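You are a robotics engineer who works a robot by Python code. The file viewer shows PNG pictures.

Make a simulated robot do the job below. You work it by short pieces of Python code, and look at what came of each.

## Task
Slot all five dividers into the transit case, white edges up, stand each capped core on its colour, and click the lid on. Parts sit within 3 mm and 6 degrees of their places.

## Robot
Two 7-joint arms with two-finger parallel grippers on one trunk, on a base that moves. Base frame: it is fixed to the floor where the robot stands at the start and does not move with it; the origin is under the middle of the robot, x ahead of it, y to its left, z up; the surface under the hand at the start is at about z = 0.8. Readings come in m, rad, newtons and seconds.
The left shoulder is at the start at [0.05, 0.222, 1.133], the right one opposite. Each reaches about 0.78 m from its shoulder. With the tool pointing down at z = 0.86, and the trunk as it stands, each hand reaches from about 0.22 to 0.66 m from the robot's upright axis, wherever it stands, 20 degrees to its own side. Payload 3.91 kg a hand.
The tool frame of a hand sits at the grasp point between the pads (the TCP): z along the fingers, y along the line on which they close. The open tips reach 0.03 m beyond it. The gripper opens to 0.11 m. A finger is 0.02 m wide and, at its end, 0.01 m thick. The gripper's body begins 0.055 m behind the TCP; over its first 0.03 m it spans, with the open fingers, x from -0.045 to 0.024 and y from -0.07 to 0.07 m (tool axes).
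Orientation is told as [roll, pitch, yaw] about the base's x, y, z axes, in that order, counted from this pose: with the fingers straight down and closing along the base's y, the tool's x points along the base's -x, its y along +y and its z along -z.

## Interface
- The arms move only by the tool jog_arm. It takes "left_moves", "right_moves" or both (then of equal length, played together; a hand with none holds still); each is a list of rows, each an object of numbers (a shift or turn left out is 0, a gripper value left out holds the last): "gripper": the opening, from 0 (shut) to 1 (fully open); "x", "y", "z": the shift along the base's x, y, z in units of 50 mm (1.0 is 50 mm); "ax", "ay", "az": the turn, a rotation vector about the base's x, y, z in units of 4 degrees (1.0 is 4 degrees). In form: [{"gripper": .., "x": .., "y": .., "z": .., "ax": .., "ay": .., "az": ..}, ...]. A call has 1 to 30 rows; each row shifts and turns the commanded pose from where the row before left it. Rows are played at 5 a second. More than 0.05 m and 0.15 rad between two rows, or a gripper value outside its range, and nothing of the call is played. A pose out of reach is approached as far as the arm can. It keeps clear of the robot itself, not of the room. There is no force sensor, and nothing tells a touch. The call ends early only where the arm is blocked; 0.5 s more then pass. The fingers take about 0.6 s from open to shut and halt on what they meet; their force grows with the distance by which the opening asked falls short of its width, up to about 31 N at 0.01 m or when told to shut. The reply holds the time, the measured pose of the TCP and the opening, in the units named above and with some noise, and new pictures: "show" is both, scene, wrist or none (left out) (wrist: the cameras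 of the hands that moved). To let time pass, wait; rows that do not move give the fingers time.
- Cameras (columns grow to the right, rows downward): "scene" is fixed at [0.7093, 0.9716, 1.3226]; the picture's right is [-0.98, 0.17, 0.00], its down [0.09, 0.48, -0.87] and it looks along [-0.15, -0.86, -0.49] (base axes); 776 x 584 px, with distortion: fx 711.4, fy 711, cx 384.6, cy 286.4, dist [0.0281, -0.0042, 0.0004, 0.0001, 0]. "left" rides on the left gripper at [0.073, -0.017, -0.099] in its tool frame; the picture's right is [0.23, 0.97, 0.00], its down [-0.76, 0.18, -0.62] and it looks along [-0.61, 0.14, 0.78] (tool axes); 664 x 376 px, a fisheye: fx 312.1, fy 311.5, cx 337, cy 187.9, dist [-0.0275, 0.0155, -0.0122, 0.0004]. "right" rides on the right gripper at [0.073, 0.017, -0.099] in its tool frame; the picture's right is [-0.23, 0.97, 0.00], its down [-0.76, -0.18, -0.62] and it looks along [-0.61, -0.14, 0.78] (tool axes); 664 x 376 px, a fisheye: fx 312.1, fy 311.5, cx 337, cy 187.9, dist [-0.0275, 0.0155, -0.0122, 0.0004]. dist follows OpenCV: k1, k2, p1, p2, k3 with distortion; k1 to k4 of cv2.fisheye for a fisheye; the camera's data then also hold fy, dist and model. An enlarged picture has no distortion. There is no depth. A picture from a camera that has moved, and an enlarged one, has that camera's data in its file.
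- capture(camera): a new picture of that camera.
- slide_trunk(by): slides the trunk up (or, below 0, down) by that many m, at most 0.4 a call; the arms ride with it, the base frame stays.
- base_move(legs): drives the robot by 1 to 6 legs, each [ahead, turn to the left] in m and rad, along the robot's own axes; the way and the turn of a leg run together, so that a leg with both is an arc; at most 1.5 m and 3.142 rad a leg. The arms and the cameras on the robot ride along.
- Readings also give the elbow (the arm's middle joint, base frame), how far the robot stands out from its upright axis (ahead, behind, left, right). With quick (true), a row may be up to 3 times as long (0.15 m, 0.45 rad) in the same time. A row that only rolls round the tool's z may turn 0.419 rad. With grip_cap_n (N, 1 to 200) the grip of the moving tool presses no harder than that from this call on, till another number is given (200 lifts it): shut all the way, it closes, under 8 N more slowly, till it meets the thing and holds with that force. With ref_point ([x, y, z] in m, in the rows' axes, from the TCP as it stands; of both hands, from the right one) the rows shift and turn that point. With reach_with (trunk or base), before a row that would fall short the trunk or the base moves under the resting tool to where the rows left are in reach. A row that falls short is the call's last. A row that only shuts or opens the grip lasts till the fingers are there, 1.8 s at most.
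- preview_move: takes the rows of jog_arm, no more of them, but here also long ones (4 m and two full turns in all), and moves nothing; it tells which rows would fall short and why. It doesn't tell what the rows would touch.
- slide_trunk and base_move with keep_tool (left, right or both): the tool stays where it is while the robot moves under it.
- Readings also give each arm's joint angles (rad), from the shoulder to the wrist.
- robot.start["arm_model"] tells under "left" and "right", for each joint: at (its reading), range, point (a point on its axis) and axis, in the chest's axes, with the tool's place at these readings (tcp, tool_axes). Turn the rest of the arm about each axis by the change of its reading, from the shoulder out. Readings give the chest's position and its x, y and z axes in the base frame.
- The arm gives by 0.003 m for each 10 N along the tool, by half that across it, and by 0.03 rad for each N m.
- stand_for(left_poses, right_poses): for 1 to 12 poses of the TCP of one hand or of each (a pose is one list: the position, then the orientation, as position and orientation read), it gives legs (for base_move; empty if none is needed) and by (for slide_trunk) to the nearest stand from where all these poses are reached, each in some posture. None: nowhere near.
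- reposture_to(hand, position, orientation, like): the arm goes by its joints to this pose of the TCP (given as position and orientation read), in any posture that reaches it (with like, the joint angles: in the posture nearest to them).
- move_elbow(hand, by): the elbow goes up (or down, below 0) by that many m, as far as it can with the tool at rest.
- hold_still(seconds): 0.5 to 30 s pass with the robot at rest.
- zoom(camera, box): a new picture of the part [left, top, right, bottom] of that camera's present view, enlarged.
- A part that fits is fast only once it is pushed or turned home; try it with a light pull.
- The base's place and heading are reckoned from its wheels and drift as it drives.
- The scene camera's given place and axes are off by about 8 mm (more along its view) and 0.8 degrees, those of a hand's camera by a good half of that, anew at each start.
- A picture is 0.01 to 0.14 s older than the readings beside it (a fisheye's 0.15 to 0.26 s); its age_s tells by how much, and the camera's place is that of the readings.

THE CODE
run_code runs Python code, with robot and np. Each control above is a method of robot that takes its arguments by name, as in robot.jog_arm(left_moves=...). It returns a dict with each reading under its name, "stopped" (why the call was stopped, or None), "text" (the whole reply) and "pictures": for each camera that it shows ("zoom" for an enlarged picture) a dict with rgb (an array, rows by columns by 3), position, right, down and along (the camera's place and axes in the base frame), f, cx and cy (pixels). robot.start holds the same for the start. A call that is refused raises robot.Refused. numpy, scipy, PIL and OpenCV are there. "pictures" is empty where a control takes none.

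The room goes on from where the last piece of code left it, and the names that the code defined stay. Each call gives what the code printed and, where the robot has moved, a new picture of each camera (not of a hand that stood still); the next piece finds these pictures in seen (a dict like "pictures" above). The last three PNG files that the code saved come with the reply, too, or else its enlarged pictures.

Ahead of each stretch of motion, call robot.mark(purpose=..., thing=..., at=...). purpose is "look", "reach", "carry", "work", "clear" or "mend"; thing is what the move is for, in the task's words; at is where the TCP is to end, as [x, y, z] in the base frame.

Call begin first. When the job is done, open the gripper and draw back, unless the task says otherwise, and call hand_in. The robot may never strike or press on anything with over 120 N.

Request:
begin()

```text
The code runs in /workdir/runs/start0.
time_s: 0.0
left_position: [0.4263, 0.3269, 1.089]
left_orientation: [-0.001, 0.0, -0.001]
left_finger_gap: 0.11
left_joint angles: [-0.517, 2.267, 0.592, 1.696, 2.155, -1.461, 0.471]
left_elbow: [0.1587, 0.4412, 1.2967]
right_position: [0.4011, -0.0436, 1.0873]
right_orientation: [0.0, 0.0, -0.001]
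right_finger_gap: 0.1097
right_joint angles: [1.733, 0.358, -1.293, 1.688, -1.372, 1.881, -1.759]
right_elbow: [0.33, -0.3103, 1.1859]
trunk travel left (down, up): [-0.375, 0.107]
robot x, y, heading: [0.0012, -0.0014, -0.004]
stands out: [0.473, 0.293, 0.517, 0.371]
chest position: [-0.0005, -0.0004, 1.133]
chest axes: [[1.0, 0.0, 0.0], [0.0, 1.0, 0.0], [0.0, 0.0, 1.0]]
at 0 s; pictures: scene, right, left
```

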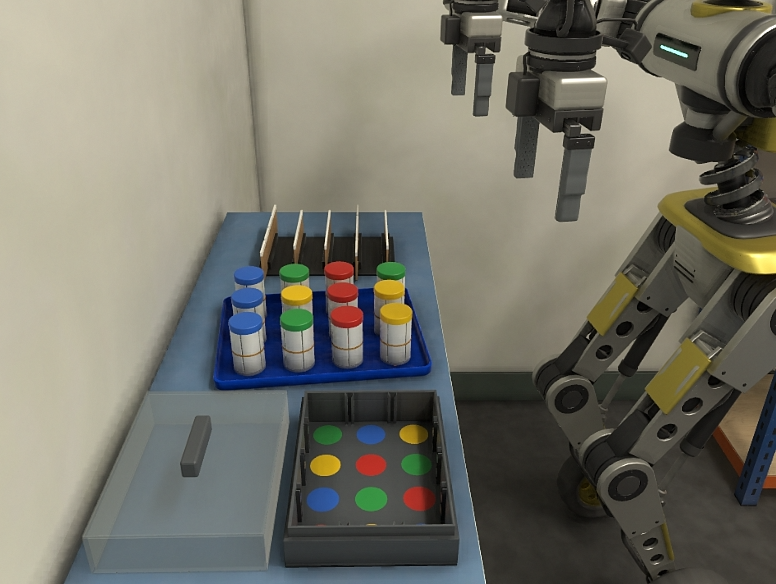

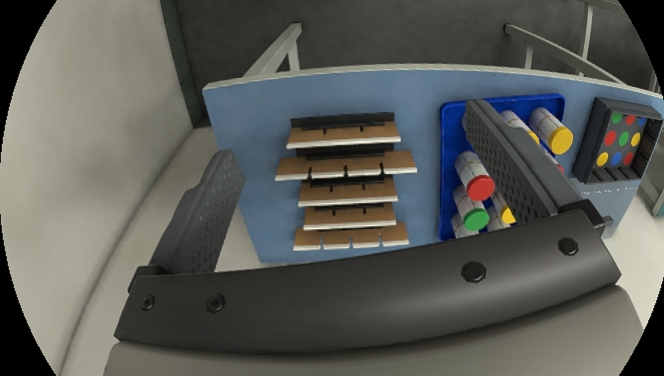

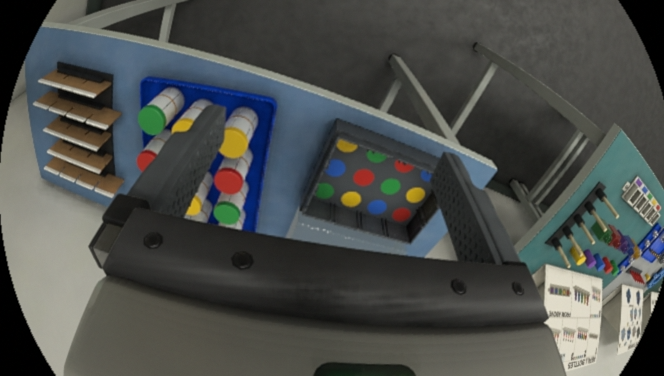

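```python
print(robot.start.keys())
for k,v in robot.start['pictures'].items():
    print(k,{a:(b if a!='rgb' else b.shape) for a,b in v.items()})
print(robot.start['arm_model'])
print(robot.start['text'])
r=robot.zoom(camera='scene',box=[270,380,480,580])
r=robot.zoom(camera='scene',box=[240,190,420,300])
r=robot.zoom(camera='scene',box=[200,250,440,400])
```

```text
dict_keys(['stopped', 'text', 'time_s', 'left_position', 'left_orientation', 'left_finger_gap', 'left_joint angles', 'left_elbow', 'right_position', 'right_orientation', 'right_finger_gap', 'right_joint angles', 'right_elbow', 'trunk travel left (down, up)', 'robot x, y, heading', 'stands out', 'chest position', 'chest axes', 'pictures', 'arm_model'])
scene {'position': array([0.7093, 0.9716, 1.3226]), 'right': array([-0.9848,  0.1735,  0.    ]), 'down': array([ 0.0853,  0.4841, -0.8709]), 'along': array([-0.1511, -0.8577, -0.4915]), 'f': 711.4, 'cx': 384.6, 'cy': 286.4, 'fy': 711.0, 'dist': array([ 0.0281, -0.0042,  0.0004,  0.0001,  0.    ]), 'model': 'radial', 'age_s': 0.041, 'rgb': (584, 776, 3)}
right {'position': array([ 0.3287, -0.0264,  1.1838]), 'right': array([ 0.2282,  0.9737, -0.0016]), 'down': array([ 0.7615, -0.1774,  0.6234]), 'along': array([ 0.6066, -0.1435, -0.782 ]), 'f': 312.1, 'cx': 337.0, 'cy': 187.9, 'fy': 311.5, 'dist': array([-0.0275,  0.0155, -0.0122,  0.0004]), 'model': 'fisheye', 'age_s': 0.215, 'rgb': (376, 664, 3)}
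left {'position': array([0.3539, 0.3114, 1.1859]), 'right': array([-2.288e-01,  9.735e-01, -7.000e-04]), 'down': array([0.7616, 0.1794, 0.6227]), 'along': array([ 0.6062,  0.142 , -0.7825]), 'f': 312.1, 'cx': 337.0, 'cy': 187.9, 'fy': 311.5, 'dist': array([-0.0275,  0.0155, -0.0122,  0.0004]), 'model': 'fisheye', 'age_s': 0.253, 'rgb': (376, 664, 3)}
{'left': {'at': [-0.51697, 2.26788, 0.59132, 1.69681, 2.15548, -1.46154, 0.47194], 'range': [[-1.15192, 2.96706], [-0.40143, 2.56563], [-2.56563, 2.56563], [0.03491, 2.51327], [-2.86234, 2.86234], [-2.00713, 2.00713], [-3.00197, 3.00197]], 'point': [[0.05, 0.1578, 0.0], [0.05, 0.2222, 0.0], [0.0783, 0.2907, 0.0498], [0.1631, 0.4433, 0.1653], [0.2534, 0.416, 0.1663], [0.4268, 0.3276, 0.145], [0.4268, 0.3276, 0.09]], 'axis': [[0.0, -1.0, 0.0], [0.8693, 0.0, -0.4943], [-0.3173, -0.7667, -0.5581], [0.17, 0.533, -0.8289], [-0.8857, 0.4514, 0.1086], [-0.4541, -0.891, -0.0002], [-0.0004, 0.0, 1.0]], 'slides': [False, False, False, False, False, False, False], 'tcp': [0.4269, 0.3276, -0.045], 'tool_axes': [[-1.0, -0.0006, -0.0004], [-0.0006, 1.0, 0.0], [0.0004, 0.0, -1.0]]}, 'right': {'at': [1.73294, 0.35762, -1.29277, 1.68808, -1.372, 1.88094, -1.75859], 'range': [[-1.15192, 2.96706], [-0.40143, 2.56563], [-2.56563, 2.56563], [0.03491, 2.51327], [-2.86234, 2.86234], [-2.00713, 2.00713], [-3.00197, 3.00197]], 'point': [[0.05, -0.1578, 0.0], [0.05, -0.2222, 0.0], [0.1325, -0.2535, 0.0135], [0.3309, -0.3084, 0.0515], [0.3663, -0.227, 0.0834], [0.4011, -0.0438, 0.1432], [0.4011, -0.0438, 0.0882]], 'axis': [[0.0, -1.0, 0.0], [0.1614, 0.0, -0.9869], [0.9244, -0.3501, 0.1512], [-0.25, -0.2571, 0.9335], [0.1777, 0.9355, 0.3053], [-0.9824, 0.1866, -0.0001], [0.0001, 0.0, -1.0]], 'slides': [False, False, False, False, False, False, False], 'tcp':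 [0.4011, -0.0438, -0.0468], 'tool_axes': [[-1.0, -0.0001, -0.0001], [-0.0001, 1.0, 0.0], [0.0001, 0.0, -1.0]]}}
time_s: 0.0
left_position: [0.4263, 0.3269, 1.089]
left_orientation: [-0.001, 0.0, -0.001]
left_finger_gap: 0.11
left_joint angles: [-0.517, 2.267, 0.592, 1.696, 2.155, -1.461, 0.471]
left_elbow: [0.1587, 0.4412, 1.2967]
right_position: [0.4011, -0.0436, 1.0873]
right_orientation: [0.0, 0.0, -0.001]
right_finger_gap: 0.1097
right_joint angles: [1.733, 0.358, -1.293, 1.688, -1.372, 1.881, -1.759]
right_elbow: [0.33, -0.3103, 1.1859]
trunk travel left (down, up): [-0.375, 0.107]
robot x, y, heading: [0.0012, -0.0014, -0.004]
stands out: [0.473, 0.293, 0.517, 0.371]
chest position: [-0.0005, -0.0004, 1.133]
chest axes: [[1.0, 0.0, 0.0], [0.0, 1.0, 0.0], [0.0, 0.0, 1.0]]
at 0 s; pictures: 002_zoom.png, 003_zoom.png, 004_zoom.png
```

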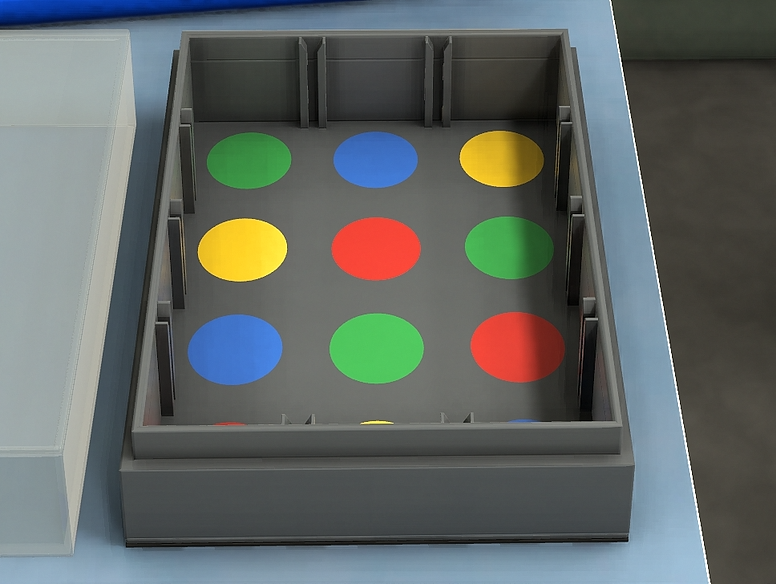

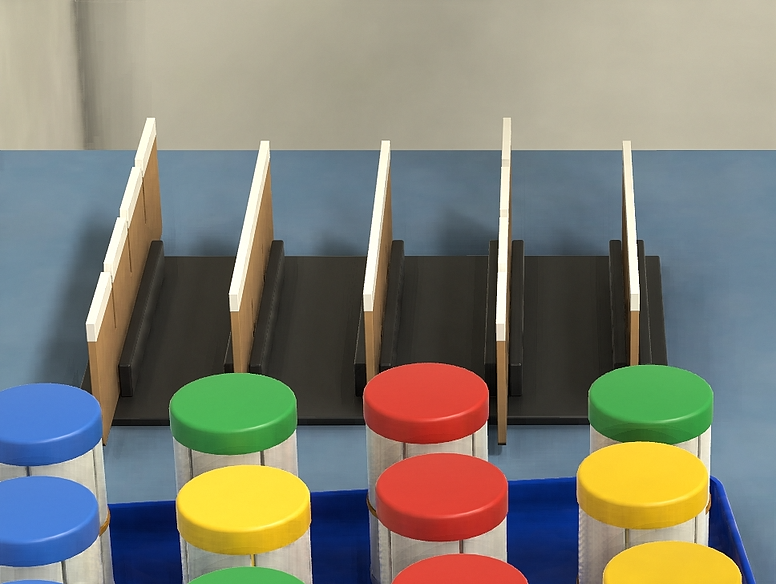

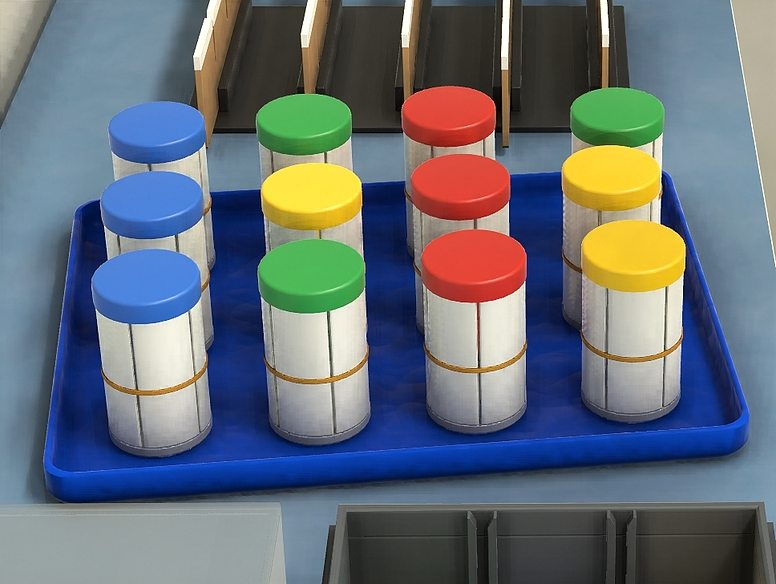

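```python
import cv2, os
from PIL import Image
print(os.listdir('.'))
print(r['pictures'].keys(), {a:(b if a!='rgb' else b.shape) for a,b in r['pictures']['zoom'].items()})
rz1=robot.zoom(camera='right',box=[260,100,440,270])
print({a:(b if a!='rgb' else b.shape) for a,b in rz1['pictures']['zoom'].items()})
lz1=robot.zoom(camera='left',box=[280,100,480,260])
print({a:(b if a!='rgb' else b.shape) for a,b in lz1['pictures']['zoom'].items()})
sz=robot.zoom(camera='scene',box=[70,380,310,580])
```

```text
['now.json', '.link', '.new', '.mark', '.shown', 'printed.txt', 'pics']
dict_keys(['zoom']) {'position': array([0.7093, 0.9716, 1.3226]), 'right': array([-0.9848,  0.1735,  0.    ]), 'down': array([ 0.0853,  0.4841, -0.8709]), 'along': array([-0.1511, -0.8577, -0.4915]), 'f': 2303.6, 'cx': 596.7, 'cy': 166.9, 'age_s': 0.041, 'rgb': (584, 776, 3)}
{'position': array([ 0.3287, -0.0264,  1.1838]), 'right': array([ 0.2282,  0.9737, -0.0016]), 'down': array([ 0.7615, -0.1774,  0.6234]), 'along': array([ 0.6066, -0.1435, -0.782 ]), 'f': 1080.9, 'cx': 280.9, 'cy': 343.2, 'age_s': 0.215, 'rgb': (664, 664, 3)}
{'position': array([0.3539, 0.3114, 1.1859]), 'right': array([-2.288e-01,  9.735e-01, -7.000e-04]), 'down': array([0.7616, 0.1794, 0.6227]), 'along': array([ 0.6062,  0.142 , -0.7825]), 'f': 944.8, 'cx': 179.7, 'cy': 360.1, 'age_s': 0.253, 'rgb': (664, 664, 3)}
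at 0 s; pictures: 005_zoom.png, 006_zoom.png, 007_zoom.png
```

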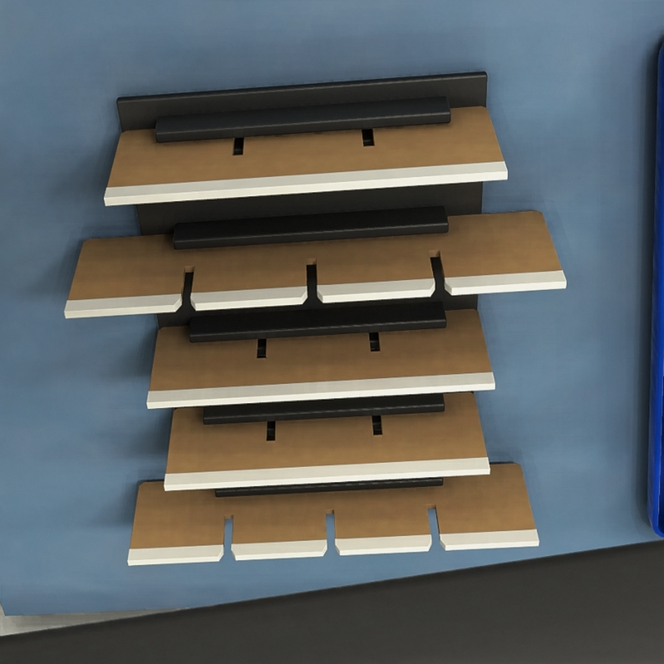

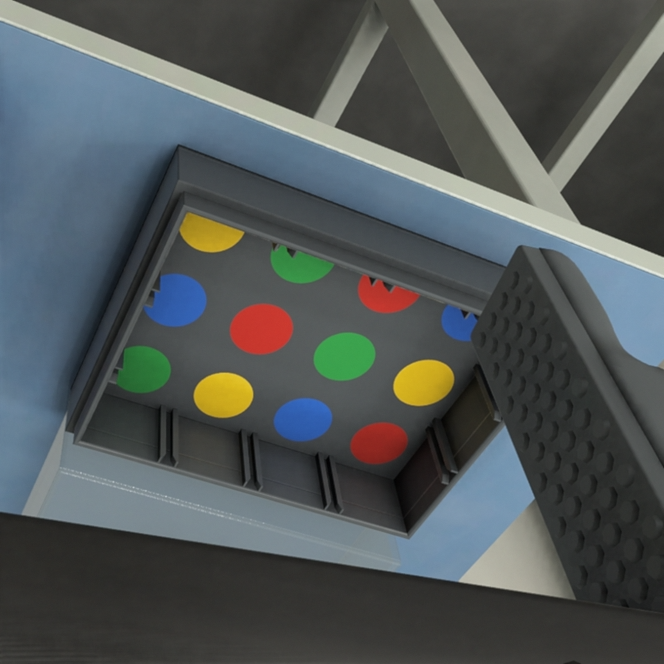

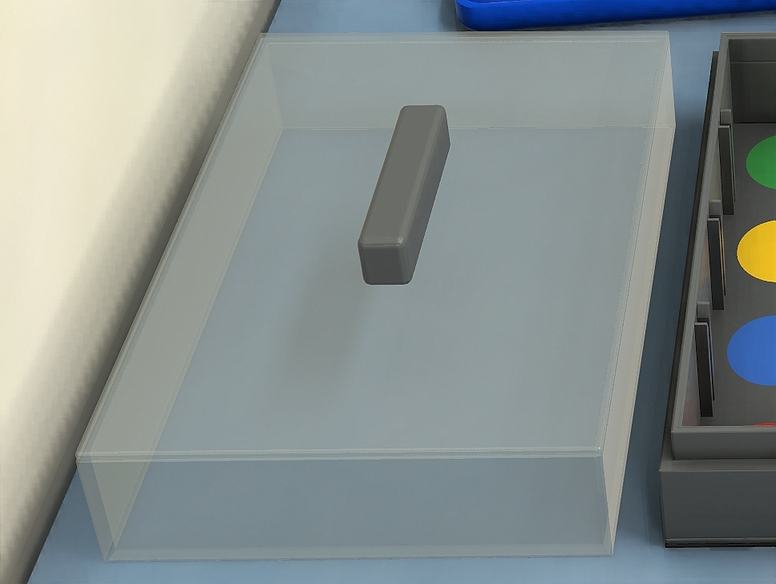

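```python
import json
print(os.listdir('pics'))
def ray(p,u,v):
    model=p.get('model',None)
    f=p['f']; fy=p.get('fy',f)
    if model=='fisheye':
        K=np.array([[f,0,p['cx']],[0,fy,p['cy']],[0,0,1.]])
        x,y=cv2.fisheye.undistortPoints(np.array([[[u,v]]],float),K,np.array(p['dist'],float))[0,0]
    elif model=='radial':
        K=np.array([[f,0,p['cx']],[0,fy,p['cy']],[0,0,1.]])
        x,y=cv2.undistortPoints(np.array([[[u,v]]],float),K,np.array(p['dist'],float))[0,0]
    else:
        x=(u-p['cx'])/f; y=(v-p['cy'])/fy
    d=x*np.array(p['right'])+y*np.array(p['down'])+np.array(p['along'])
    return np.array(p['position'],float), d/np.linalg.norm(d)
def onz(p,u,v,z):
    o,d=ray(p,u,v); return o+d*(z-o[2])/d[2]
def proj(p,X):
    X=np.atleast_2d(np.array(X,float))-p['position']
    c=np.stack([X@p['right'],X@p['down'],X@p['along']],1)
    f=p['f']; fy=p.get('fy',f); model=p.get('model',None)
    K=np.array([[f,0,p['cx']],[0,fy,p['cy']],[0,0,1.]])
    if model=='fisheye':
        r=np.hypot(c[:,0],c[:,1]); th=np.arctan2(r,c[:,2]); k=p['dist']
        td=th*(1+k[0]*th**2+k[1]*th**4+k[2]*th**6+k[3]*th**8)
        s=td/np.maximum(r,1e-12)
        return np.stack([f*c[:,0]*s+p['cx'],fy*c[:,1]*s+p['cy']],1)
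    if model=='radial':
        return cv2.projectPoints(c,np.zeros(3),np.zeros(3),K,np.array(p['dist'],float))[0][:,0]
    return np.stack([f*c[:,0]/c[:,2]+p['cx'],fy*c[:,1]/c[:,2]+p['cy']],1)
def tri(obs):
    A=np.zeros((3,3));b=np.zeros(3)
    rs=[ray(*o) for o in obs]
    for o,d in rs:
        M=np.eye(3)-np.outer(d,d);A+=M;b+=M@o
    X=np.linalg.solve(A,b)
    return X,[np.linalg.norm(np.cross(X-o,d)) for o,d in rs]
np.set_printoptions(precision=4,suppress=True,linewidth=160)
S_case=robot.zoom(camera='scene',box=[270,380,480,580])['pictures']['zoom']
S_rack=robot.zoom(camera='scene',box=[240,190,420,300])['pictures']['zoom']
S_tray=robot.zoom(camera='scene',box=[200,250,440,400])['pictures']['zoom']
S_lid=sz['pictures']['zoom']
R_rack=rz1['pictures']['zoom']; L_case=lz1['pictures']['zoom']
# spots
pairs={'G00':((249,160),(143,369)),'B':((375,159),(177,300)),'Y10':((242,249),(223,395)),'R11':((376,248),(261,329)),'B20':((235,349),(303,419)),'G21':((376,348),(344,356))}
for k,(a,b) in pairs.items():
    print(k,tri([(S_case,*a),(L_case,*b)]))
print('rim corners')
for a,b in [((181,31),(75,443)),((568,29),(184,194)),((132,431),(407,537))]:
    print(tri([(S_case,*a),(L_case,*b)]))
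print('div')
for a,b in [((634,293),(507,170)),((627,141),(105,197)),((502,322),(566,281)),((507,118),(65,310)),((368,293),(495,382)),((386,141),(147,402)),((234,293),(490,467)),((265,141),(165,484)),((91,323),(539,540)),((151,118),(128,559))]:
    print(tri([(S_rack,*a),(R_rack,*b)]))
```

```text
['001_scene.png', '001_right.png', '007_zoom.json', '004_zoom.png', '000_scene.png', '003_zoom.json', '005_zoom.png', '000_left.json', '001_right.json', '000_left.png', '002_zoom.json', '000_scene.json', '007_zoom.png', '000_right.png', '001_left.png', '001_left.json', '006_zoom.json', '006_zoom.png', '004_zoom.json', '003_zoom.png', '002_zoom.png', '005_zoom.json', '001_scene.json', '000_right.json']
G00 (array([0.6669, 0.3652, 0.7941]), [np.float64(0.0008143294661190766), np.float64(0.0008143294661191939)])
B (array([0.6199, 0.3726, 0.7935]), [np.float64(0.0004955072434151009), np.float64(0.0004955072434152252)])
Y10 (array([0.6746, 0.4115, 0.794 ]), [np.float64(0.0010778316014091716), np.float64(0.0010778316014090346)])
R11 (array([0.6272, 0.4191, 0.7936]), [np.float64(0.0008736179360163259), np.float64(0.0008736179360165316)])
B20 (array([0.6815, 0.4591, 0.7944]), [np.float64(0.0007069561195340777), np.float64(0.0007069561195341569)])
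G21 (array([0.6345, 0.4666, 0.7938]), [np.float64(0.0005238417744563474), np.float64(0.0005238417744562784)])
rim corners
(array([0.6882, 0.3359, 0.8359]), [np.float64(0.001273370669709133), np.float64(0.0012733706697091072)])
(array([0.5418, 0.3568, 0.8315]), [np.float64(0.0006369780983896408), np.float64(0.00063697809838965)])
(array([0.7171, 0.5267, 0.8363]), [np.float64(0.0007889884028758385), np.float64(0.0007889884028755922)])
div
(array([0.5353, 0.0078, 0.8419]), [np.float64(0.000350128415974958), np.float64(0.00035012841597488643)])
(array([ 0.5135, -0.1366,  0.8383]), [np.float64(0.0011760635709918883), np.float64(0.0011760635709919325)])
(array([0.5861, 0.0251, 0.8442]), [np.float64(0.0009480167631898579), np.float64(0.0009480167631900716)])
(array([ 0.5578, -0.1682,  0.8391]), [np.float64(0.0021330803066411204), np.float64(0.0021330803066410826)])
(array([ 0.63  , -0.0067,  0.8444]), [np.float64(0.0016479214633160423), np.float64(0.0016479214633161677)])
(array([ 0.6091, -0.1501,  0.8412]), [np.float64(0.0028884874412342435), np.float64(0.002888487441234276)])
(array([ 0.677 , -0.014 ,  0.8454]), [np.float64(0.002219835739139341), np.float64(0.0022198357391395983)])
(array([ 0.6564, -0.1564,  0.8425]), [np.float64(0.0032311222015775575), np.float64(0.003231122201577741)])
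(array([0.7276, 0.0029, 0.8468]), [np.float64(0.0027431318175503913), np.float64(0.002743131817550477)])
(array([ 0.6999, -0.1879,  0.8431]), [np.float64(0.003817661105862257), np.float64(0.0038176611058622595)])
at 0 s; pictures: 008_zoom.png, 009_zoom.png, 010_zoom.png
```

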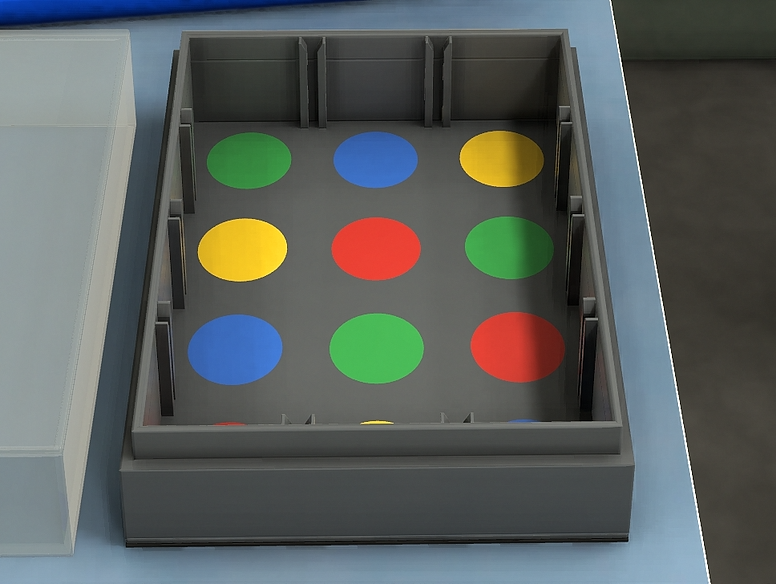

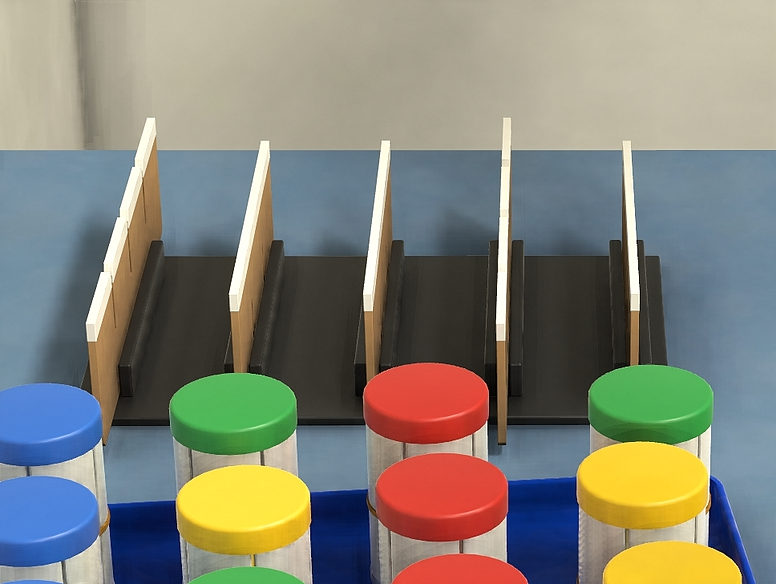

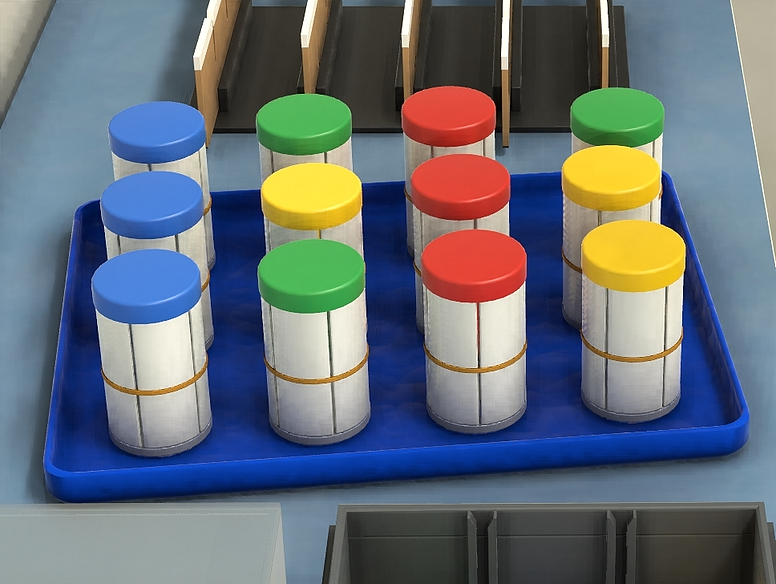

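```python
P0=robot.start['pictures']
th=np.radians(-9)
U=np.array([np.cos(th),np.sin(th),0]);V=np.array([-np.sin(th),np.cos(th),0])
def uv(X): return np.array([X@U,X@V,X[2]])
print('legs floor',uv(onz(P0['right'],298,25,0)),uv(onz(P0['right'],507,27,0)),uv(onz(P0['left'],393,57,0)),uv(onz(P0['left'],477,47,0)))
print('table corner R',uv(onz(P0['right'],203,88,0.79)),uv(onz(P0['scene'],423,212,0.79)),uv(onz(P0['scene'],227,212,0.79)),uv(onz(P0['scene'],485,580,0.79)),uv(onz(P0['left'],495,170,0.79)))
print('wheel',onz(P0['scene'],585,490,0.09))
for y in [-0.25,-0.2,-0.15]:
    o,d=ray(P0['scene'],533,380); print('knee R front',o+d*(y-o[1])/d[1])
for y in [0.25,0.2,0.15]:
    o,d=ray(P0['scene'],580,470); print('knee L front',o+d*(y-o[1])/d[1])
for y in [0,-0.1]:
    o,d=ray(P0['scene'],660,205); print('hip front',o+d*(y-o[1])/d[1])
Lt=robot.zoom(camera='left',box=[125,65,295,235])['pictures']['zoom']
Rt=robot.zoom(camera='right',box=[425,80,595,250])['pictures']['zoom']
Sr=robot.zoom(camera='scene',box=[476,150,776,584])['pictures']['zoom']
```

```text
legs floor [ 0.489  -0.1331  0.    ] [0.4892 0.6996 0.    ] [0.494  0.6746 0.    ] [0.2918 0.9653 0.    ]
table corner R [ 0.4491 -0.1727  0.79  ] [ 0.4556 -0.1549  0.79  ] [ 0.8215 -0.1608  0.79  ] [0.4533 0.6525 0.79  ] [0.4544 0.7163 0.79  ]
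wheel [ 0.0379 -0.1467  0.09  ]
knee R front [ 0.1534 -0.25    0.3461]
knee R front [ 0.1761 -0.2     0.386 ]
knee R front [ 0.1989 -0.15    0.426 ]
knee L front [0.2899 0.25   0.5698]
knee L front [0.2609 0.2    0.5177]
knee L front [0.2318 0.15   0.4655]
hip front [0.0887 0.     0.8722]
hip front [ 0.0249 -0.1     0.8259]
at 0 s; pictures: 011_zoom.png, 012_zoom.png, 013_zoom.png
```

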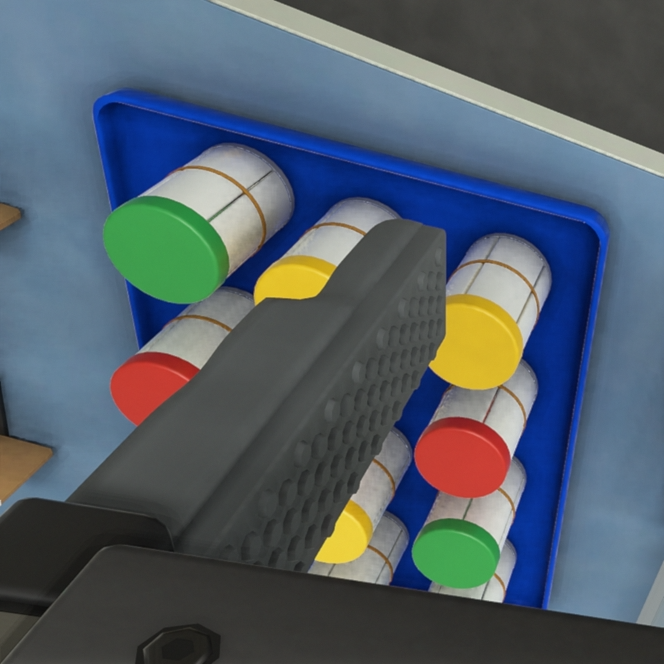

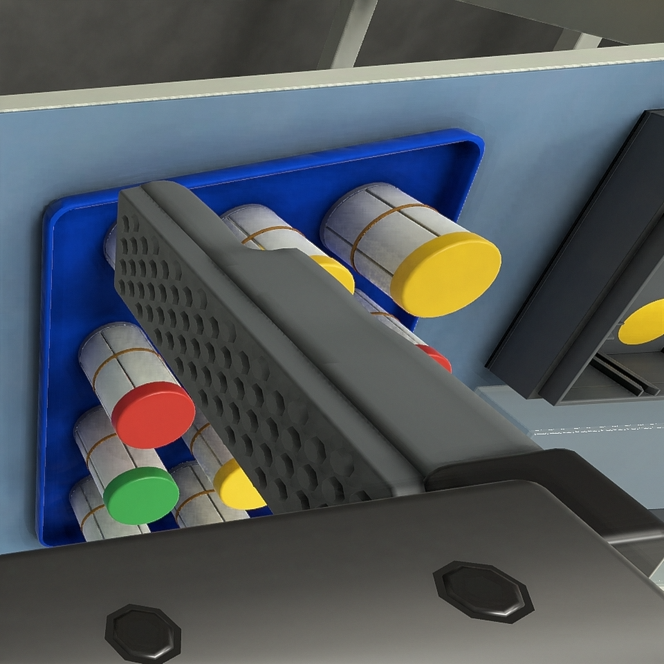

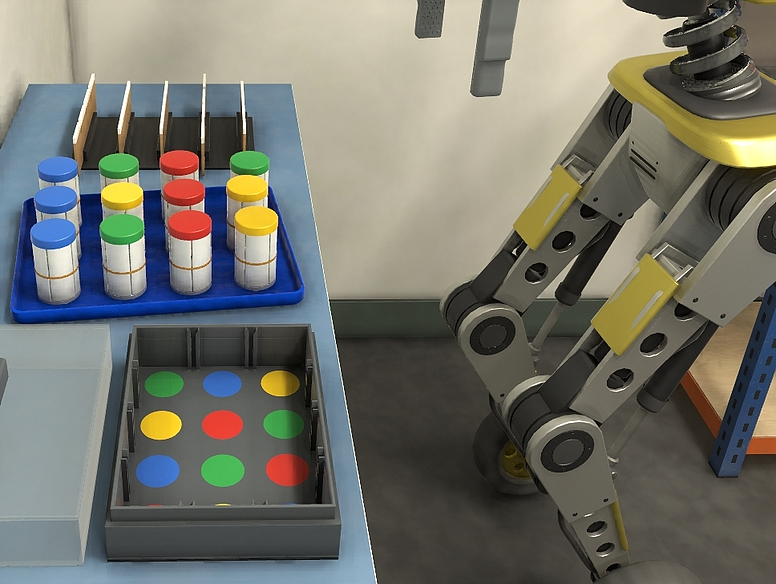

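```python
print('wall floor',uv(onz(P0['scene'],490,402,0)),uv(onz(P0['right'],197,126,0)),uv(onz(P0['right'],165,20,0)), uv(onz(P0['right'],207,126,0)))
for v in [-0.55,-0.6,-0.65,-0.7]:
    for px in [(245,20),(258,150),(262,205)]:
        o,d=ray(P0['scene'],*px); o=uv(o);d=uv(d); print(v,o+d*(v-o[1])/d[1],end=' ')
    print()
print('cap tops')
for nm,a,b in [('Y near',(633,247),(475,345)),('R',(474,256),(461,460)),('G',(311,266),(455,557)),('Gfar',(617,107),(158,255))]:
    X,e=tri([(S_tray,*a),(Lt,*b)]);print(nm,uv(X),e[0])
for nm,a,b in [('Y near',(633,247),(455,277)),('R',(448,106),(157,418)),('G',(304,114),(143,498))]:
    X,e=tri([(S_tray,*a),(Rt,*b)]);print(nm,uv(X),e[0])
caps={'B0':(157,122),'G0':(304,114),'R0':(448,106),'G1':(617,107),'B1':(151,195),'Y0':(311,187),'R1':(461,177),'Y1':(611,168),'B2':(146,276),'G2':(311,266),'R2':(474,256),'Y2':(633,247)}
for k,a in caps.items(): print(k,uv(onz(S_tray,*a,0.861)))
print('cap dia',np.linalg.norm(onz(S_tray,421,256,0.861)-onz(S_tray,527,256,0.861)))
print('lid bottom',[uv(onz(S_lid,*a,0.79)) for a in [(106,560),(614,555),(676,126)]])
for z in [0.84,0.845,0.85]:
    print('lid top',[uv(onz(S_lid,*a,z)) for a in [(77,457),(603,451),(668,32),(261,33)]])
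for z in [0.865,0.87,0.875]:
    print('handle',[uv(onz(S_lid,*a,z)) for a in [(359,245),(407,244),(445,106),(401,106)]])
print('case bottom',[uv(onz(S_case,*a,0.79)) for a in [(126,546),(629,541)]])
```

```text
wall floor [ 0.2109 -0.5771  0.    ] [ 0.8654 -0.6526  0.    ] [ 0.3566 -0.6728 -0.    ] [ 0.8725 -0.602   0.    ]
-0.55 [ 0.82   -0.55    1.0673] -0.55 [ 0.818 -0.55   0.779] -0.55 [ 0.8206 -0.55    0.6397] 
-0.6 [ 0.8283 -0.6     1.0594] -0.6 [ 0.8263 -0.6     0.7622] -0.6 [ 0.829  -0.6     0.6186] 
-0.65 [ 0.8367 -0.65    1.0516] -0.65 [ 0.8346 -0.65    0.7455] -0.65 [ 0.8374 -0.65    0.5976] 
-0.7 [ 0.8451 -0.7     1.0437] -0.7 [ 0.8429 -0.7     0.7287] -0.7 [ 0.8457 -0.7     0.5765] 
cap tops
Y near [0.5223 0.3143 0.861 ] 0.0010569581603400713
R [0.5838 0.3195 0.8617] 0.0019953480505579724
G [0.6452 0.3272 0.863 ] 0.002166319021378989
Gfar [0.5269 0.1941 0.8602] 0.0032705151345842117
Y near [0.5203 0.3304 0.8691] 0.0019210658219492342
R [0.5968 0.2105 0.8675] 0.00041055905434129016
G [0.6575 0.2164 0.8682] 0.0013487521902395983
B0 [0.7194 0.211  0.861 ]
G0 [0.658  0.2049 0.861 ]
R0 [0.5971 0.1987 0.861 ]
G1 [0.5249 0.2009 0.861 ]
B1 [0.7127 0.2725 0.861 ]
Y0 [0.6494 0.2672 0.861 ]
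R1 [0.5895 0.2602 0.861 ]
Y1 [0.5286 0.2538 0.861 ]
B2 [0.7054 0.3333 0.861 ]
G2 [0.644  0.3273 0.861 ]
R2 [0.5824 0.3211 0.861 ]
Y2 [0.5216 0.3156 0.861 ]
cap dia 0.040442467337939776
lid bottom [array([0.7995, 0.6382, 0.79  ]), array([0.6451, 0.6391, 0.79  ]), array([0.6459, 0.4401, 0.79  ])]
lid top [array([0.7964, 0.6428, 0.84  ]), array([0.6438, 0.6432, 0.84  ]), array([0.6451, 0.4457, 0.84  ]), array([0.7972, 0.4436, 0.84  ])]
lid top [array([0.7938, 0.6472, 0.845 ]), array([0.6428, 0.6476, 0.845 ]), array([0.6441, 0.4521, 0.845 ]), array([0.7946, 0.4501, 0.845 ])]
lid top [array([0.7913, 0.6516, 0.85  ]), array([0.6418, 0.6521, 0.85  ]), array([0.6431, 0.4586, 0.85  ]), array([0.792 , 0.4566, 0.85  ])]
handle [array([0.725 , 0.5834, 0.865 ]), array([0.7102, 0.5832, 0.865 ]), array([0.7113, 0.5172, 0.865 ]), array([0.7261, 0.517 , 0.865 ])]
handle [array([0.723 , 0.5887, 0.87  ]), array([0.7084, 0.5885, 0.87  ]), array([0.7095, 0.5233, 0.87  ]), array([0.7242, 0.523 , 0.87  ])]
handle [array([0.7211, 0.594 , 0.875 ]), array([0.7066, 0.5938, 0.875 ]), array([0.7077, 0.5293, 0.875 ]), array([0.7223, 0.5291, 0.875 ])]
case bottom [array([0.6298, 0.6361, 0.79  ]), array([0.4758, 0.637 , 0.79  ])]
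at 0 s; pictures: none, as the robot has not moved
```

```python
from scipy.spatial.transform import Rotation as Rot
from scipy.optimize import least_squares
AM=robot.start['arm_model']
def fk(hand,q,full=False):
    m=AM[hand]; R=np.eye(3); t=np.zeros(3); pts=[]
    for i in range(7):
        a=np.array(m['axis'][i]);a/=np.linalg.norm(a);p=np.array(m['point'][i])
        pts.append(R@p+t)
        Ri=Rot.from_rotvec(a*(q[i]-m['at'][i])).as_matrix()
        t=R@(p-Ri@p)+t; R=R@Ri
    P=R@np.array(m['tcp'])+t; Rt=R@np.array(m['tool_axes']).T
    return (P,Rt,pts) if full else (P,Rt)
R0=np.diag([-1.,1,-1])
def Rof(rpy): return Rot.from_euler('xyz',rpy).as_matrix()@R0
def ik(hand,P,Rt,q0,w=0.01):
    rg=np.array(AM[hand]['range'])
    def f(q):
        p,R=fk(hand,q)
        return np.concatenate([(p-P)*10,Rot.from_matrix(R@Rt.T).as_rotvec()*2,w*(q-q0)])
    s=least_squares(f,np.clip(q0,rg[:,0]+1e-3,rg[:,1]-1e-3),bounds=(rg[:,0],rg[:,1]))
    return s.x,np.linalg.norm(s.fun[:3])/10,np.minimum(s.x-rg[:,0],rg[:,1]-s.x).min()
def W(u,v,z): return u*U+v*V+np.array([0,0,z])
targets={'div far':(0.72,0.02,0.855,81),'div near':(0.53,0.02,0.855,81),'div far up':(0.72,0.02,0.95,81),'case L':(0.577,0.535,0.85,81),'case S':(0.553,0.583,0.85,-9),'core nn':(0.525,0.2,0.87,36),'core nl':(0.52,0.32,0.87,36),'core f':(0.72,0.21,0.87,36),'cell':(0.505,0.61,0.87,36),'cell2':(0.6,0.61,0.87,36),'lid':(0.716,0.545,0.875,81),'lid up':(0.716,0.545,0.96,81)}
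q0=np.array(AM['left']['at'])
for (ru,rv,hd) in [(0.2,0.08,-9),(0.2,0.06,0),(0.2,0.05,10),(0.19,0.05,8),(0.22,0.06,5)]:
    print(ru,rv,hd, W(ru,rv,0))
    Rb=Rot.from_euler('z',hd,degrees=True).as_matrix(); pb=W(ru,rv,1.133)
    for k,(u,v,z,y) in targets.items():
        P=Rb.T@(W(u,v,z)-pb); Rt=Rb.T@Rof([0,0,np.radians(y)])
        q,e,mg=ik('left',P,Rt,q0)
        print('  ',k,np.round(q,2),round(e,4),round(mg,2), round(np.linalg.norm(P+[0,0,0.19]-np.array([0.05,0.222,0])),3))
```

```text
0.2 0.08 -9 [0.2101 0.0477 0.    ]
   div far [-1.15  2.57  0.93  1.9   1.74 -0.63  2.77] 0.1624 0.0 0.555
   div near [-1.15  2.57  0.96  2.21  1.7  -0.69  3.  ] 0.1237 0.0 0.407
   div far up [-1.15  2.57  1.12  1.85  1.82 -0.83  2.74] 0.1288 0.0 0.548
   case L [-0.72  2.06  0.06  1.72  1.92 -0.85  1.79] 0.0 0.43 0.412
   case S [-0.66  1.66  0.28  1.67  1.61 -1.19  0.13] 0.0 0.49 0.424
   core nn [-1.15  2.57  0.84  2.23  1.57 -0.94  2.31] 0.0092 0.0 0.302
   core nl [-0.96  2.23  0.55  2.28  1.52 -0.95  1.99] 0.0 0.19 0.28
   core f [-1.15  2.57  0.8   1.69  1.88 -0.84  1.69] 0.0531 0.0 0.484
   cell [-0.84  1.34  0.75  1.75  1.4  -1.5   0.8 ] 0.0 0.31 0.406
   cell2 [-0.84  1.94  0.29  1.41  1.95 -1.06  0.73] 0.0 0.31 0.472
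   lid [-1.15  2.49  0.19  1.03  2.62 -0.97  1.34] 0.0 0.0 0.53
   lid up [-0.99  2.37  0.41  1.06  2.33 -1.22  1.47] 0.0 0.16 0.526
0.2 0.06 0 [0.2069 0.028  0.    ]
   div far [-1.15  2.57  0.97  1.96  1.71 -0.58  2.69] 0.1991 0.0 0.578
   div near [-1.15  2.57  0.98  2.27  1.6  -0.66  3.  ] 0.1445 0.0 0.423
   div far up [-1.15  2.57  1.15  1.91  1.8  -0.75  2.67] 0.1648 0.0 0.572
   case L [-0.98  2.32  0.25  1.54  2.16 -0.81  1.61] 0.0 0.17 0.449
   case S [-1.03  2.07  0.45  1.48  1.93 -0.98 -0.  ] 0.0 0.12 0.459
   core nn [-1.15  2.57  0.88  2.18  1.61 -0.9   2.11] 0.028 0.0 0.33
   core nl [-0.99  2.47  0.57  2.14  1.68 -0.84  1.82] 0.0 0.1 0.316
   core f [-1.15  2.57  0.86  1.75  1.84 -0.77  1.61] 0.0894 0.0 0.516
   cell [-0.74  1.89  0.26  1.58  1.83 -1.07  0.73] 0.0 0.41 0.44
   cell2 [-1.14  2.22  0.48  1.19  2.16 -1.04  0.59] 0.0 0.01 0.508
   lid [-1.15  2.57  0.33  1.08  2.49 -0.9   1.4 ] 0.0282 0.0 0.568
   lid up [-1.15  2.57  0.54  0.86  2.38 -1.24  1.39] 0.0087 0.0 0.564
0.2 0.05 10 [0.2054 0.0181 0.    ]
   div far [-1.15  2.57  1.01  2.04  1.68 -0.53  2.62] 0.2479 0.0 0.609
   div near [-1.15  2.57  1.01  2.31  1.57 -0.62  2.91] 0.1763 0.0 0.447
   div far up [-1.15  2.57  1.18  2.    1.77 -0.66  2.59] 0.2134 0.0 0.602
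   case L [-1.15  2.57  0.4   1.33  2.31 -0.85  1.49] 0.0014 0.0 0.487
   case S [-1.15  2.48  0.36  1.27  2.34 -0.88 -0.23] 0.0 0.0 0.496
   core nn [-1.15  2.57  0.93  2.17  1.63 -0.84  1.92] 0.0585 0.0 0.366
   core nl [-1.15  2.57  0.8   1.99  1.71 -0.95  1.69] 0.0029 0.0 0.355
   core f [-1.15  2.57  0.92  1.82  1.79 -0.68  1.55] 0.1386 0.0 0.554
   cell [-1.06  2.23  0.47  1.39  2.07 -0.99  0.61] 0.0 0.09 0.475
   cell2 [-1.15  2.57  0.3   1.11  2.51 -0.9   0.43] 0.0163 0.0 0.545
   lid [-1.15  2.57  0.57  1.21  2.23 -0.81  1.52] 0.0699 0.0 0.608
   lid up [-1.15  2.57  0.77  1.06  2.15 -1.09  1.5 ] 0.0476 0.0 0.604
0.19 0.05 8 [0.1955 0.0197 0.    ]
   div far [-1.15  2.57  1.    2.01  1.69 -0.54  2.62] 0.2417 0.0 0.611
   div near [-1.15  2.57  1.01  2.29  1.58 -0.63  2.91] 0.1709 0.0 0.449
   div far up [-1.15  2.57  1.17  1.97  1.77 -0.67  2.59] 0.2072 0.0 0.604
   case L [-1.15  2.55  0.38  1.31  2.33 -0.86  1.48] 0.0 0.0 0.488
   case S [-1.15  2.44  0.37  1.26  2.32 -0.89 -0.21] 0.0 0.0 0.497
   core nn [-1.15  2.57  0.92  2.15  1.64 -0.85  1.93] 0.0539 0.0 0.368
   core nl [-1.14  2.57  0.77  1.97  1.73 -0.94  1.68] 0.0 0.0 0.357
   core f [-1.15  2.57  0.91  1.79  1.81 -0.69  1.55] 0.1331 0.0 0.556
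   cell [-1.05  2.2   0.45  1.39  2.07 -1.    0.62] 0.0 0.1 0.476
   cell2 [-1.15  2.57  0.25  1.08  2.57 -0.91  0.4 ] 0.0147 0.0 0.547
   lid [-1.15  2.57  0.53  1.18  2.27 -0.81  1.5 ] 0.0669 0.0 0.609
   lid up [-1.15  2.57  0.74  1.02  2.19 -1.1   1.48] 0.0449 0.0 0.606
0.22 0.06 5 [0.2267 0.0248 0.    ]
   div far [-1.15  2.57  0.99  2.03  1.68 -0.56  2.69] 0.218 0.0 0.578
   div near [-1.15  2.57  1.    2.33  1.56 -0.64  3.  ] 0.1601 0.0 0.423
   div far up [-1.15  2.57  1.17  1.99  1.78 -0.71  2.66] 0.1835 0.0 0.572
   case L [-1.02  2.41  0.29  1.54  2.19 -0.79  1.6 ] 0.0 0.13 0.448
   case S [-1.09  2.16  0.5   1.49  1.95 -0.97 -0.01] 0.0 0.06 0.459
   core nn [-1.15  2.57  0.91  2.23  1.59 -0.88  2.08] 0.041 0.0 0.33
   core nl [-1.01  2.55  0.61  2.14  1.69 -0.82  1.82] 0.0 0.01 0.315
   core f [-1.15  2.57  0.9   1.82  1.8  -0.74  1.62] 0.1057 0.0 0.516
   cell [-0.85  2.01  0.32  1.58  1.9  -1.02  0.71] 0.0 0.3 0.44
   cell2 [-1.15  2.33  0.46  1.19  2.23 -1.01  0.56] 0.0 0.0 0.508
   lid [-1.15  2.57  0.46  1.16  2.35 -0.88  1.47] 0.0359 0.0 0.568
   lid up [-1.15  2.57  0.67  0.97  2.25 -1.21  1.46] 0.0157 0.0 0.564
at 0 s; pictures: none, as the robot has not moved
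```

```python
qr=np.array(AM['right']['at'])
print(fk('left',qr,True))
def poses(keys): return [list(W(*targets[k][:3]))+[0,0,np.radians(targets[k][3])] for k in keys]
ks=list(targets)
for kw in [dict(left_poses=poses(ks)),dict(right_poses=poses(ks))]:
    try:
        r=robot.stand_for(**kw); print(r['text'])
    except Exception as e: print(e)
```

```text
(array([ 0.4013,  0.0437, -0.0468]), array([[-1.    , -0.    ,  0.0002],
       [-0.    ,  1.    , -0.0002],
       [-0.0002, -0.0002, -1.    ]]), [array([0.05  , 0.1578, 0.    ]), array([0.05  , 0.2222, 0.    ]), array([0.1326, 0.2534, 0.0135]), array([0.331 , 0.3083, 0.0515]), array([0.3664, 0.2269, 0.0834]), array([0.4012, 0.0438, 0.1432]), array([0.4013, 0.0437, 0.0882])])
legs: [[0.0, 0.321], [0.2372, 0.0], [0.0, -0.845]]
by: 0.1
legs: [[0.0, 1.03], [0.4373, 0.0], [0.0, -0.506]]
by: 0.1
at 0 s; pictures: scene
```

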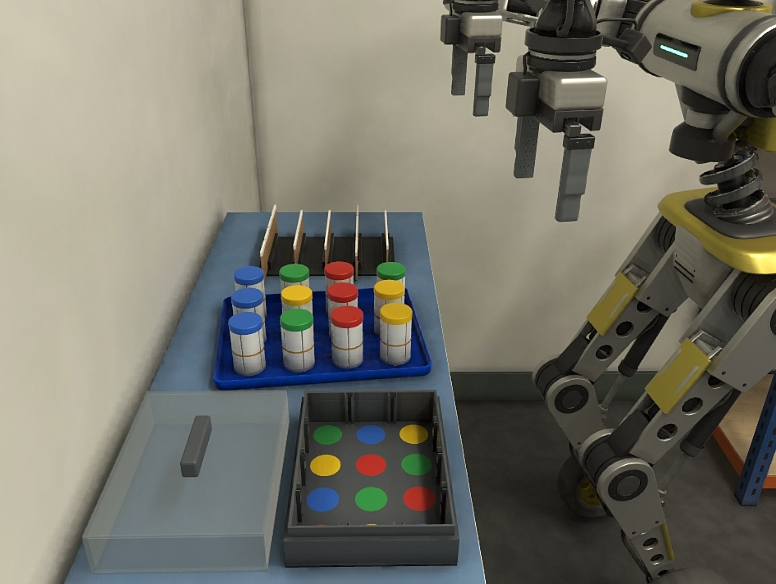

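```python
rg=np.array(AM['left']['range'])
def ikm(hand,P,Rt,q0):
    mid=rg.mean(1); half=(rg[:,1]-rg[:,0])/2
    def f(q):
        p,R=fk(hand,q)
        m=np.minimum(q-rg[:,0],rg[:,1]-q)
        return np.concatenate([(p-P)*100,Rot.from_matrix(R@Rt.T).as_rotvec()*20,0.2*np.exp(-3*m)])
    s=least_squares(f,q0,bounds=(rg[:,0],rg[:,1]),max_nfev=40)
    return s.x,np.linalg.norm(s.fun[:3])/100,np.minimum(s.x-rg[:,0],rg[:,1]-s.x).min()
for (ru,rv,hd,dz) in [(0.22,0.06,-20,0.05),(0.22,0.08,-30,0.05),(0.22,0.10,-30,0.1),(0.22,0.03,-9,0.05)]:
    print(ru,rv,hd,dz, W(ru,rv,0))
    Rb=Rot.from_euler('z',hd,degrees=True).as_matrix(); pb=W(ru,rv,1.133+dz)
    for k,(u,v,z,y) in targets.items():
        P=Rb.T@(W(u,v,z)-pb); Rt=Rb.T@Rof([0,0,np.radians(y)])
        q,e,mg=ikm('left',P,Rt,np.array([1.7,0.36,-1.29,1.5,-1.37,1.5,-1.0]))
        print('  %-10s'%k,np.round(q,2),round(e,4),round(mg,2), round(np.linalg.norm(P+[0,0,0.19]-np.array([0.05,0.222,0])),3),np.round(fk('left',q,True)[2][3],2))
```

```text
0.22 0.06 -20 0.05 [0.2267 0.0248 0.    ]
  div far    [ 1.38  0.27 -1.75  1.25 -1.68  1.3  -0.36] 0.0 0.67 0.498 [ 0.34  0.28 -0.06]
  div near   [ 1.37  0.32 -1.86  1.96 -1.89  1.33  0.33] 0.0 0.55 0.358 [ 0.33  0.3  -0.06]
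  div far up [ 1.64  0.3  -1.82  1.36 -1.46  1.36 -0.33] 0.0 0.65 0.48 [0.34 0.29 0.01]
  case L     [ 0.71  1.76 -1.35  1.77 -1.54  0.92 -1.36] 0.0 0.74 0.403 [0.03 0.52 0.03]
  case S     [ 0.96  1.83 -1.62  1.73 -1.57  0.91 -3.  ] 0.0053 0.0 0.422 [0.   0.52 0.03]
  core nn    [ 1.27  1.04 -1.8   2.38 -2.03  1.36 -0.76] 0.0 0.14 0.256 [ 0.21  0.47 -0.05]
  core nl    [ 0.64  1.54 -1.2   2.41 -2.02  1.23 -1.22] 0.0 0.1 0.248 [ 0.07  0.52 -0.02]
  core f     [ 1.4   0.84 -1.74  1.63 -1.71  1.29 -1.34] 0.0 0.72 0.431 [ 0.26  0.43 -0.04]
  cell       [ 1.1   1.99 -1.75  1.73 -1.46  0.95 -2.48] 0.0 0.52 0.411 [-0.04  0.5   0.04]
  cell2      [ 0.91  1.72 -1.45  1.46 -1.4   1.05 -2.46] 0.0 0.54 0.464 [0.03 0.52 0.02]
  lid        [ 1.2   1.36 -1.52  1.21 -1.53  1.25 -1.53] 0.0 0.75 0.504 [ 0.13  0.51 -0.03]
  lid up     [ 1.56  1.43 -1.67  1.3  -1.54  1.46 -1.51] 0.0 0.54 0.491 [ 0.11  0.51 -0.  ]
0.22 0.08 -30 0.05 [0.2298 0.0446 0.    ]
  div far    [ 1.39  0.48 -1.76  1.42 -1.7   1.28 -0.22] 0.0 0.72 0.47 [ 0.32  0.34 -0.05]
  div near   [ 1.37  0.45 -1.86  2.05 -1.92  1.33  0.47] 0.0 0.47 0.339 [ 0.32  0.33 -0.06]
  div far up [ 1.65  0.51 -1.83  1.52 -1.49  1.36 -0.2 ] 0.0 0.65 0.451 [0.32 0.35 0.02]
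  case L     [ 0.66  1.97 -1.54  1.87 -1.44  0.69 -1.36] 0.0 0.59 0.38 [-0.01  0.5   0.08]
  case S     [ 1.09  2.06 -1.87  1.82 -1.57  0.82 -3.  ] 0.005 0.0 0.402 [-0.06  0.49  0.05]
  core nn    [ 1.16  1.19 -1.75  2.48 -2.11  1.37 -0.63] 0.0 0.03 0.228 [ 0.17  0.49 -0.05]
  core nl    [ 0.71  1.74 -1.43  2.51 -2.11  1.07 -1.07] 0.0004 0.0 0.219 [0.03 0.52 0.02]
  core f     [ 1.35  1.07 -1.69  1.79 -1.75  1.28 -1.24] 0.0 0.72 0.398 [ 0.21  0.47 -0.04]
  cell       [ 0.9   2.18 -1.84  1.8  -1.28  0.71 -2.56] 0.0 0.38 0.395 [-0.07  0.48  0.09]
  cell2      [ 1.49  2.01 -1.95  1.57 -1.53  1.12 -2.44] 0.0 0.55 0.442 [-0.06  0.5   0.  ]
  lid        [ 0.77  1.64 -1.25  1.39 -1.42  1.11 -1.49] 0.0 0.89 0.476 [0.05 0.52 0.01]
  lid up     [ 1.    1.73 -1.21  1.47 -1.46  1.37 -1.47] 0.0 0.64 0.462 [0.03 0.52 0.02]
0.22 0.1 -30 0.1 [0.2329 0.0644 0.    ]
  div far    [ 1.26  0.37 -1.71  1.26 -1.78  1.24 -0.26] 0.0 0.77 0.498 [ 0.32  0.31 -0.09]
  div near   [ 1.21  0.37 -1.85  1.89 -2.03  1.31  0.42] 0.0 0.63 0.376 [ 0.31  0.31 -0.1 ]
  div far up [ 1.51  0.43 -1.79  1.42 -1.59  1.32 -0.2 ] 0.0 0.69 0.47 [ 0.33  0.33 -0.02]
  case L     [ 0.46  1.83 -1.47  1.83 -1.55  0.55 -1.2 ] 0.0 0.68 0.388 [0.03 0.51 0.05]
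  case S     [ 1.16  1.94 -2.05  1.75 -1.56  0.69 -3.  ] 0.0005 0.0 0.408 [-0.04  0.51  0.03]
  core nn    [ 1.03  1.06 -1.76  2.34 -2.24  1.31 -0.58] 0.0 0.17 0.264 [ 0.19  0.47 -0.09]
  core nl    [ 0.27  1.54 -1.11  2.41 -2.29  1.07 -0.94] 0.0 0.1 0.247 [ 0.07  0.52 -0.02]
  core f     [ 1.21  0.97 -1.66  1.69 -1.84  1.22 -1.21] 0.0 0.79 0.419 [ 0.22  0.46 -0.07]
  cell       [ 0.74  2.03 -1.88  1.79 -1.28  0.48 -2.46] 0.0 0.54 0.397 [-0.03  0.5   0.08]
  cell2      [ 1.    1.85 -1.84  1.56 -1.35  0.77 -2.4 ] 0.0 0.6 0.444 [-0.01  0.51  0.03]
  lid        [ 0.47  1.55 -1.05  1.37 -1.46  1.01 -1.43] 0.0 1.0 0.48 [ 0.07  0.52 -0.02]
  lid up     [ 0.94  1.69 -1.3   1.49 -1.47  1.22 -1.4 ] 0.0 0.78 0.457 [0.04 0.52 0.01]
0.22 0.03 -9 0.05 [ 0.222  -0.0048  0.    ]
  div far    [ 1.35  0.06 -1.71  1.07 -1.69  1.33 -0.53] 0.0 0.46 0.525 [ 0.34  0.22 -0.07]
  div near   [ 1.35  0.22 -1.84  1.89 -1.88  1.35  0.16] 0.0 0.62 0.375 [ 0.34  0.27 -0.07]
  div far up [ 1.61  0.09 -1.78  1.19 -1.46  1.39 -0.49] 0.0 0.5 0.508 [0.35 0.23 0.01]
  case L     [ 0.93  1.47 -1.34  1.58 -1.64  1.16 -1.45] 0.0 0.85 0.441 [ 0.09  0.52 -0.03]
  case S     [ 2.05  1.53 -2.57  1.58 -1.64  1.06 -3.  ] 0.0092 0.0 0.458 [ 0.08  0.52 -0.  ]
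  core nn    [ 1.34  0.9  -1.81  2.25 -1.96  1.34 -0.94] 0.0 0.26 0.288 [ 0.24  0.44 -0.05]
  core nl    [ 1.14  1.34 -1.6   2.26 -1.94  1.29 -1.38] 0.0 0.25 0.287 [ 0.13  0.51 -0.04]
  core f     [ 1.42  0.6  -1.75  1.43 -1.66  1.29 -1.5 ] 0.0 0.72 0.468 [ 0.3   0.37 -0.04]
  cell       [ 0.91  1.7  -1.42  1.56 -1.47  1.07 -2.52] 0.0 0.49 0.446 [0.04 0.52 0.01]
  cell2      [ 1.11  1.39 -1.44  1.23 -1.54  1.24 -2.54] 0.0 0.47 0.502 [ 0.12  0.51 -0.03]
  lid        [ 1.35  1.   -1.64  0.89 -1.5   1.29 -1.69] 0.0 0.71 0.547 [ 0.22  0.46 -0.04]
  lid up     [ 1.62  1.06 -1.78  0.99 -1.46  1.44 -1.65] 0.0 0.57 0.535 [0.21 0.47 0.  ]
at 0 s; pictures: none, as the robot has not moved
```

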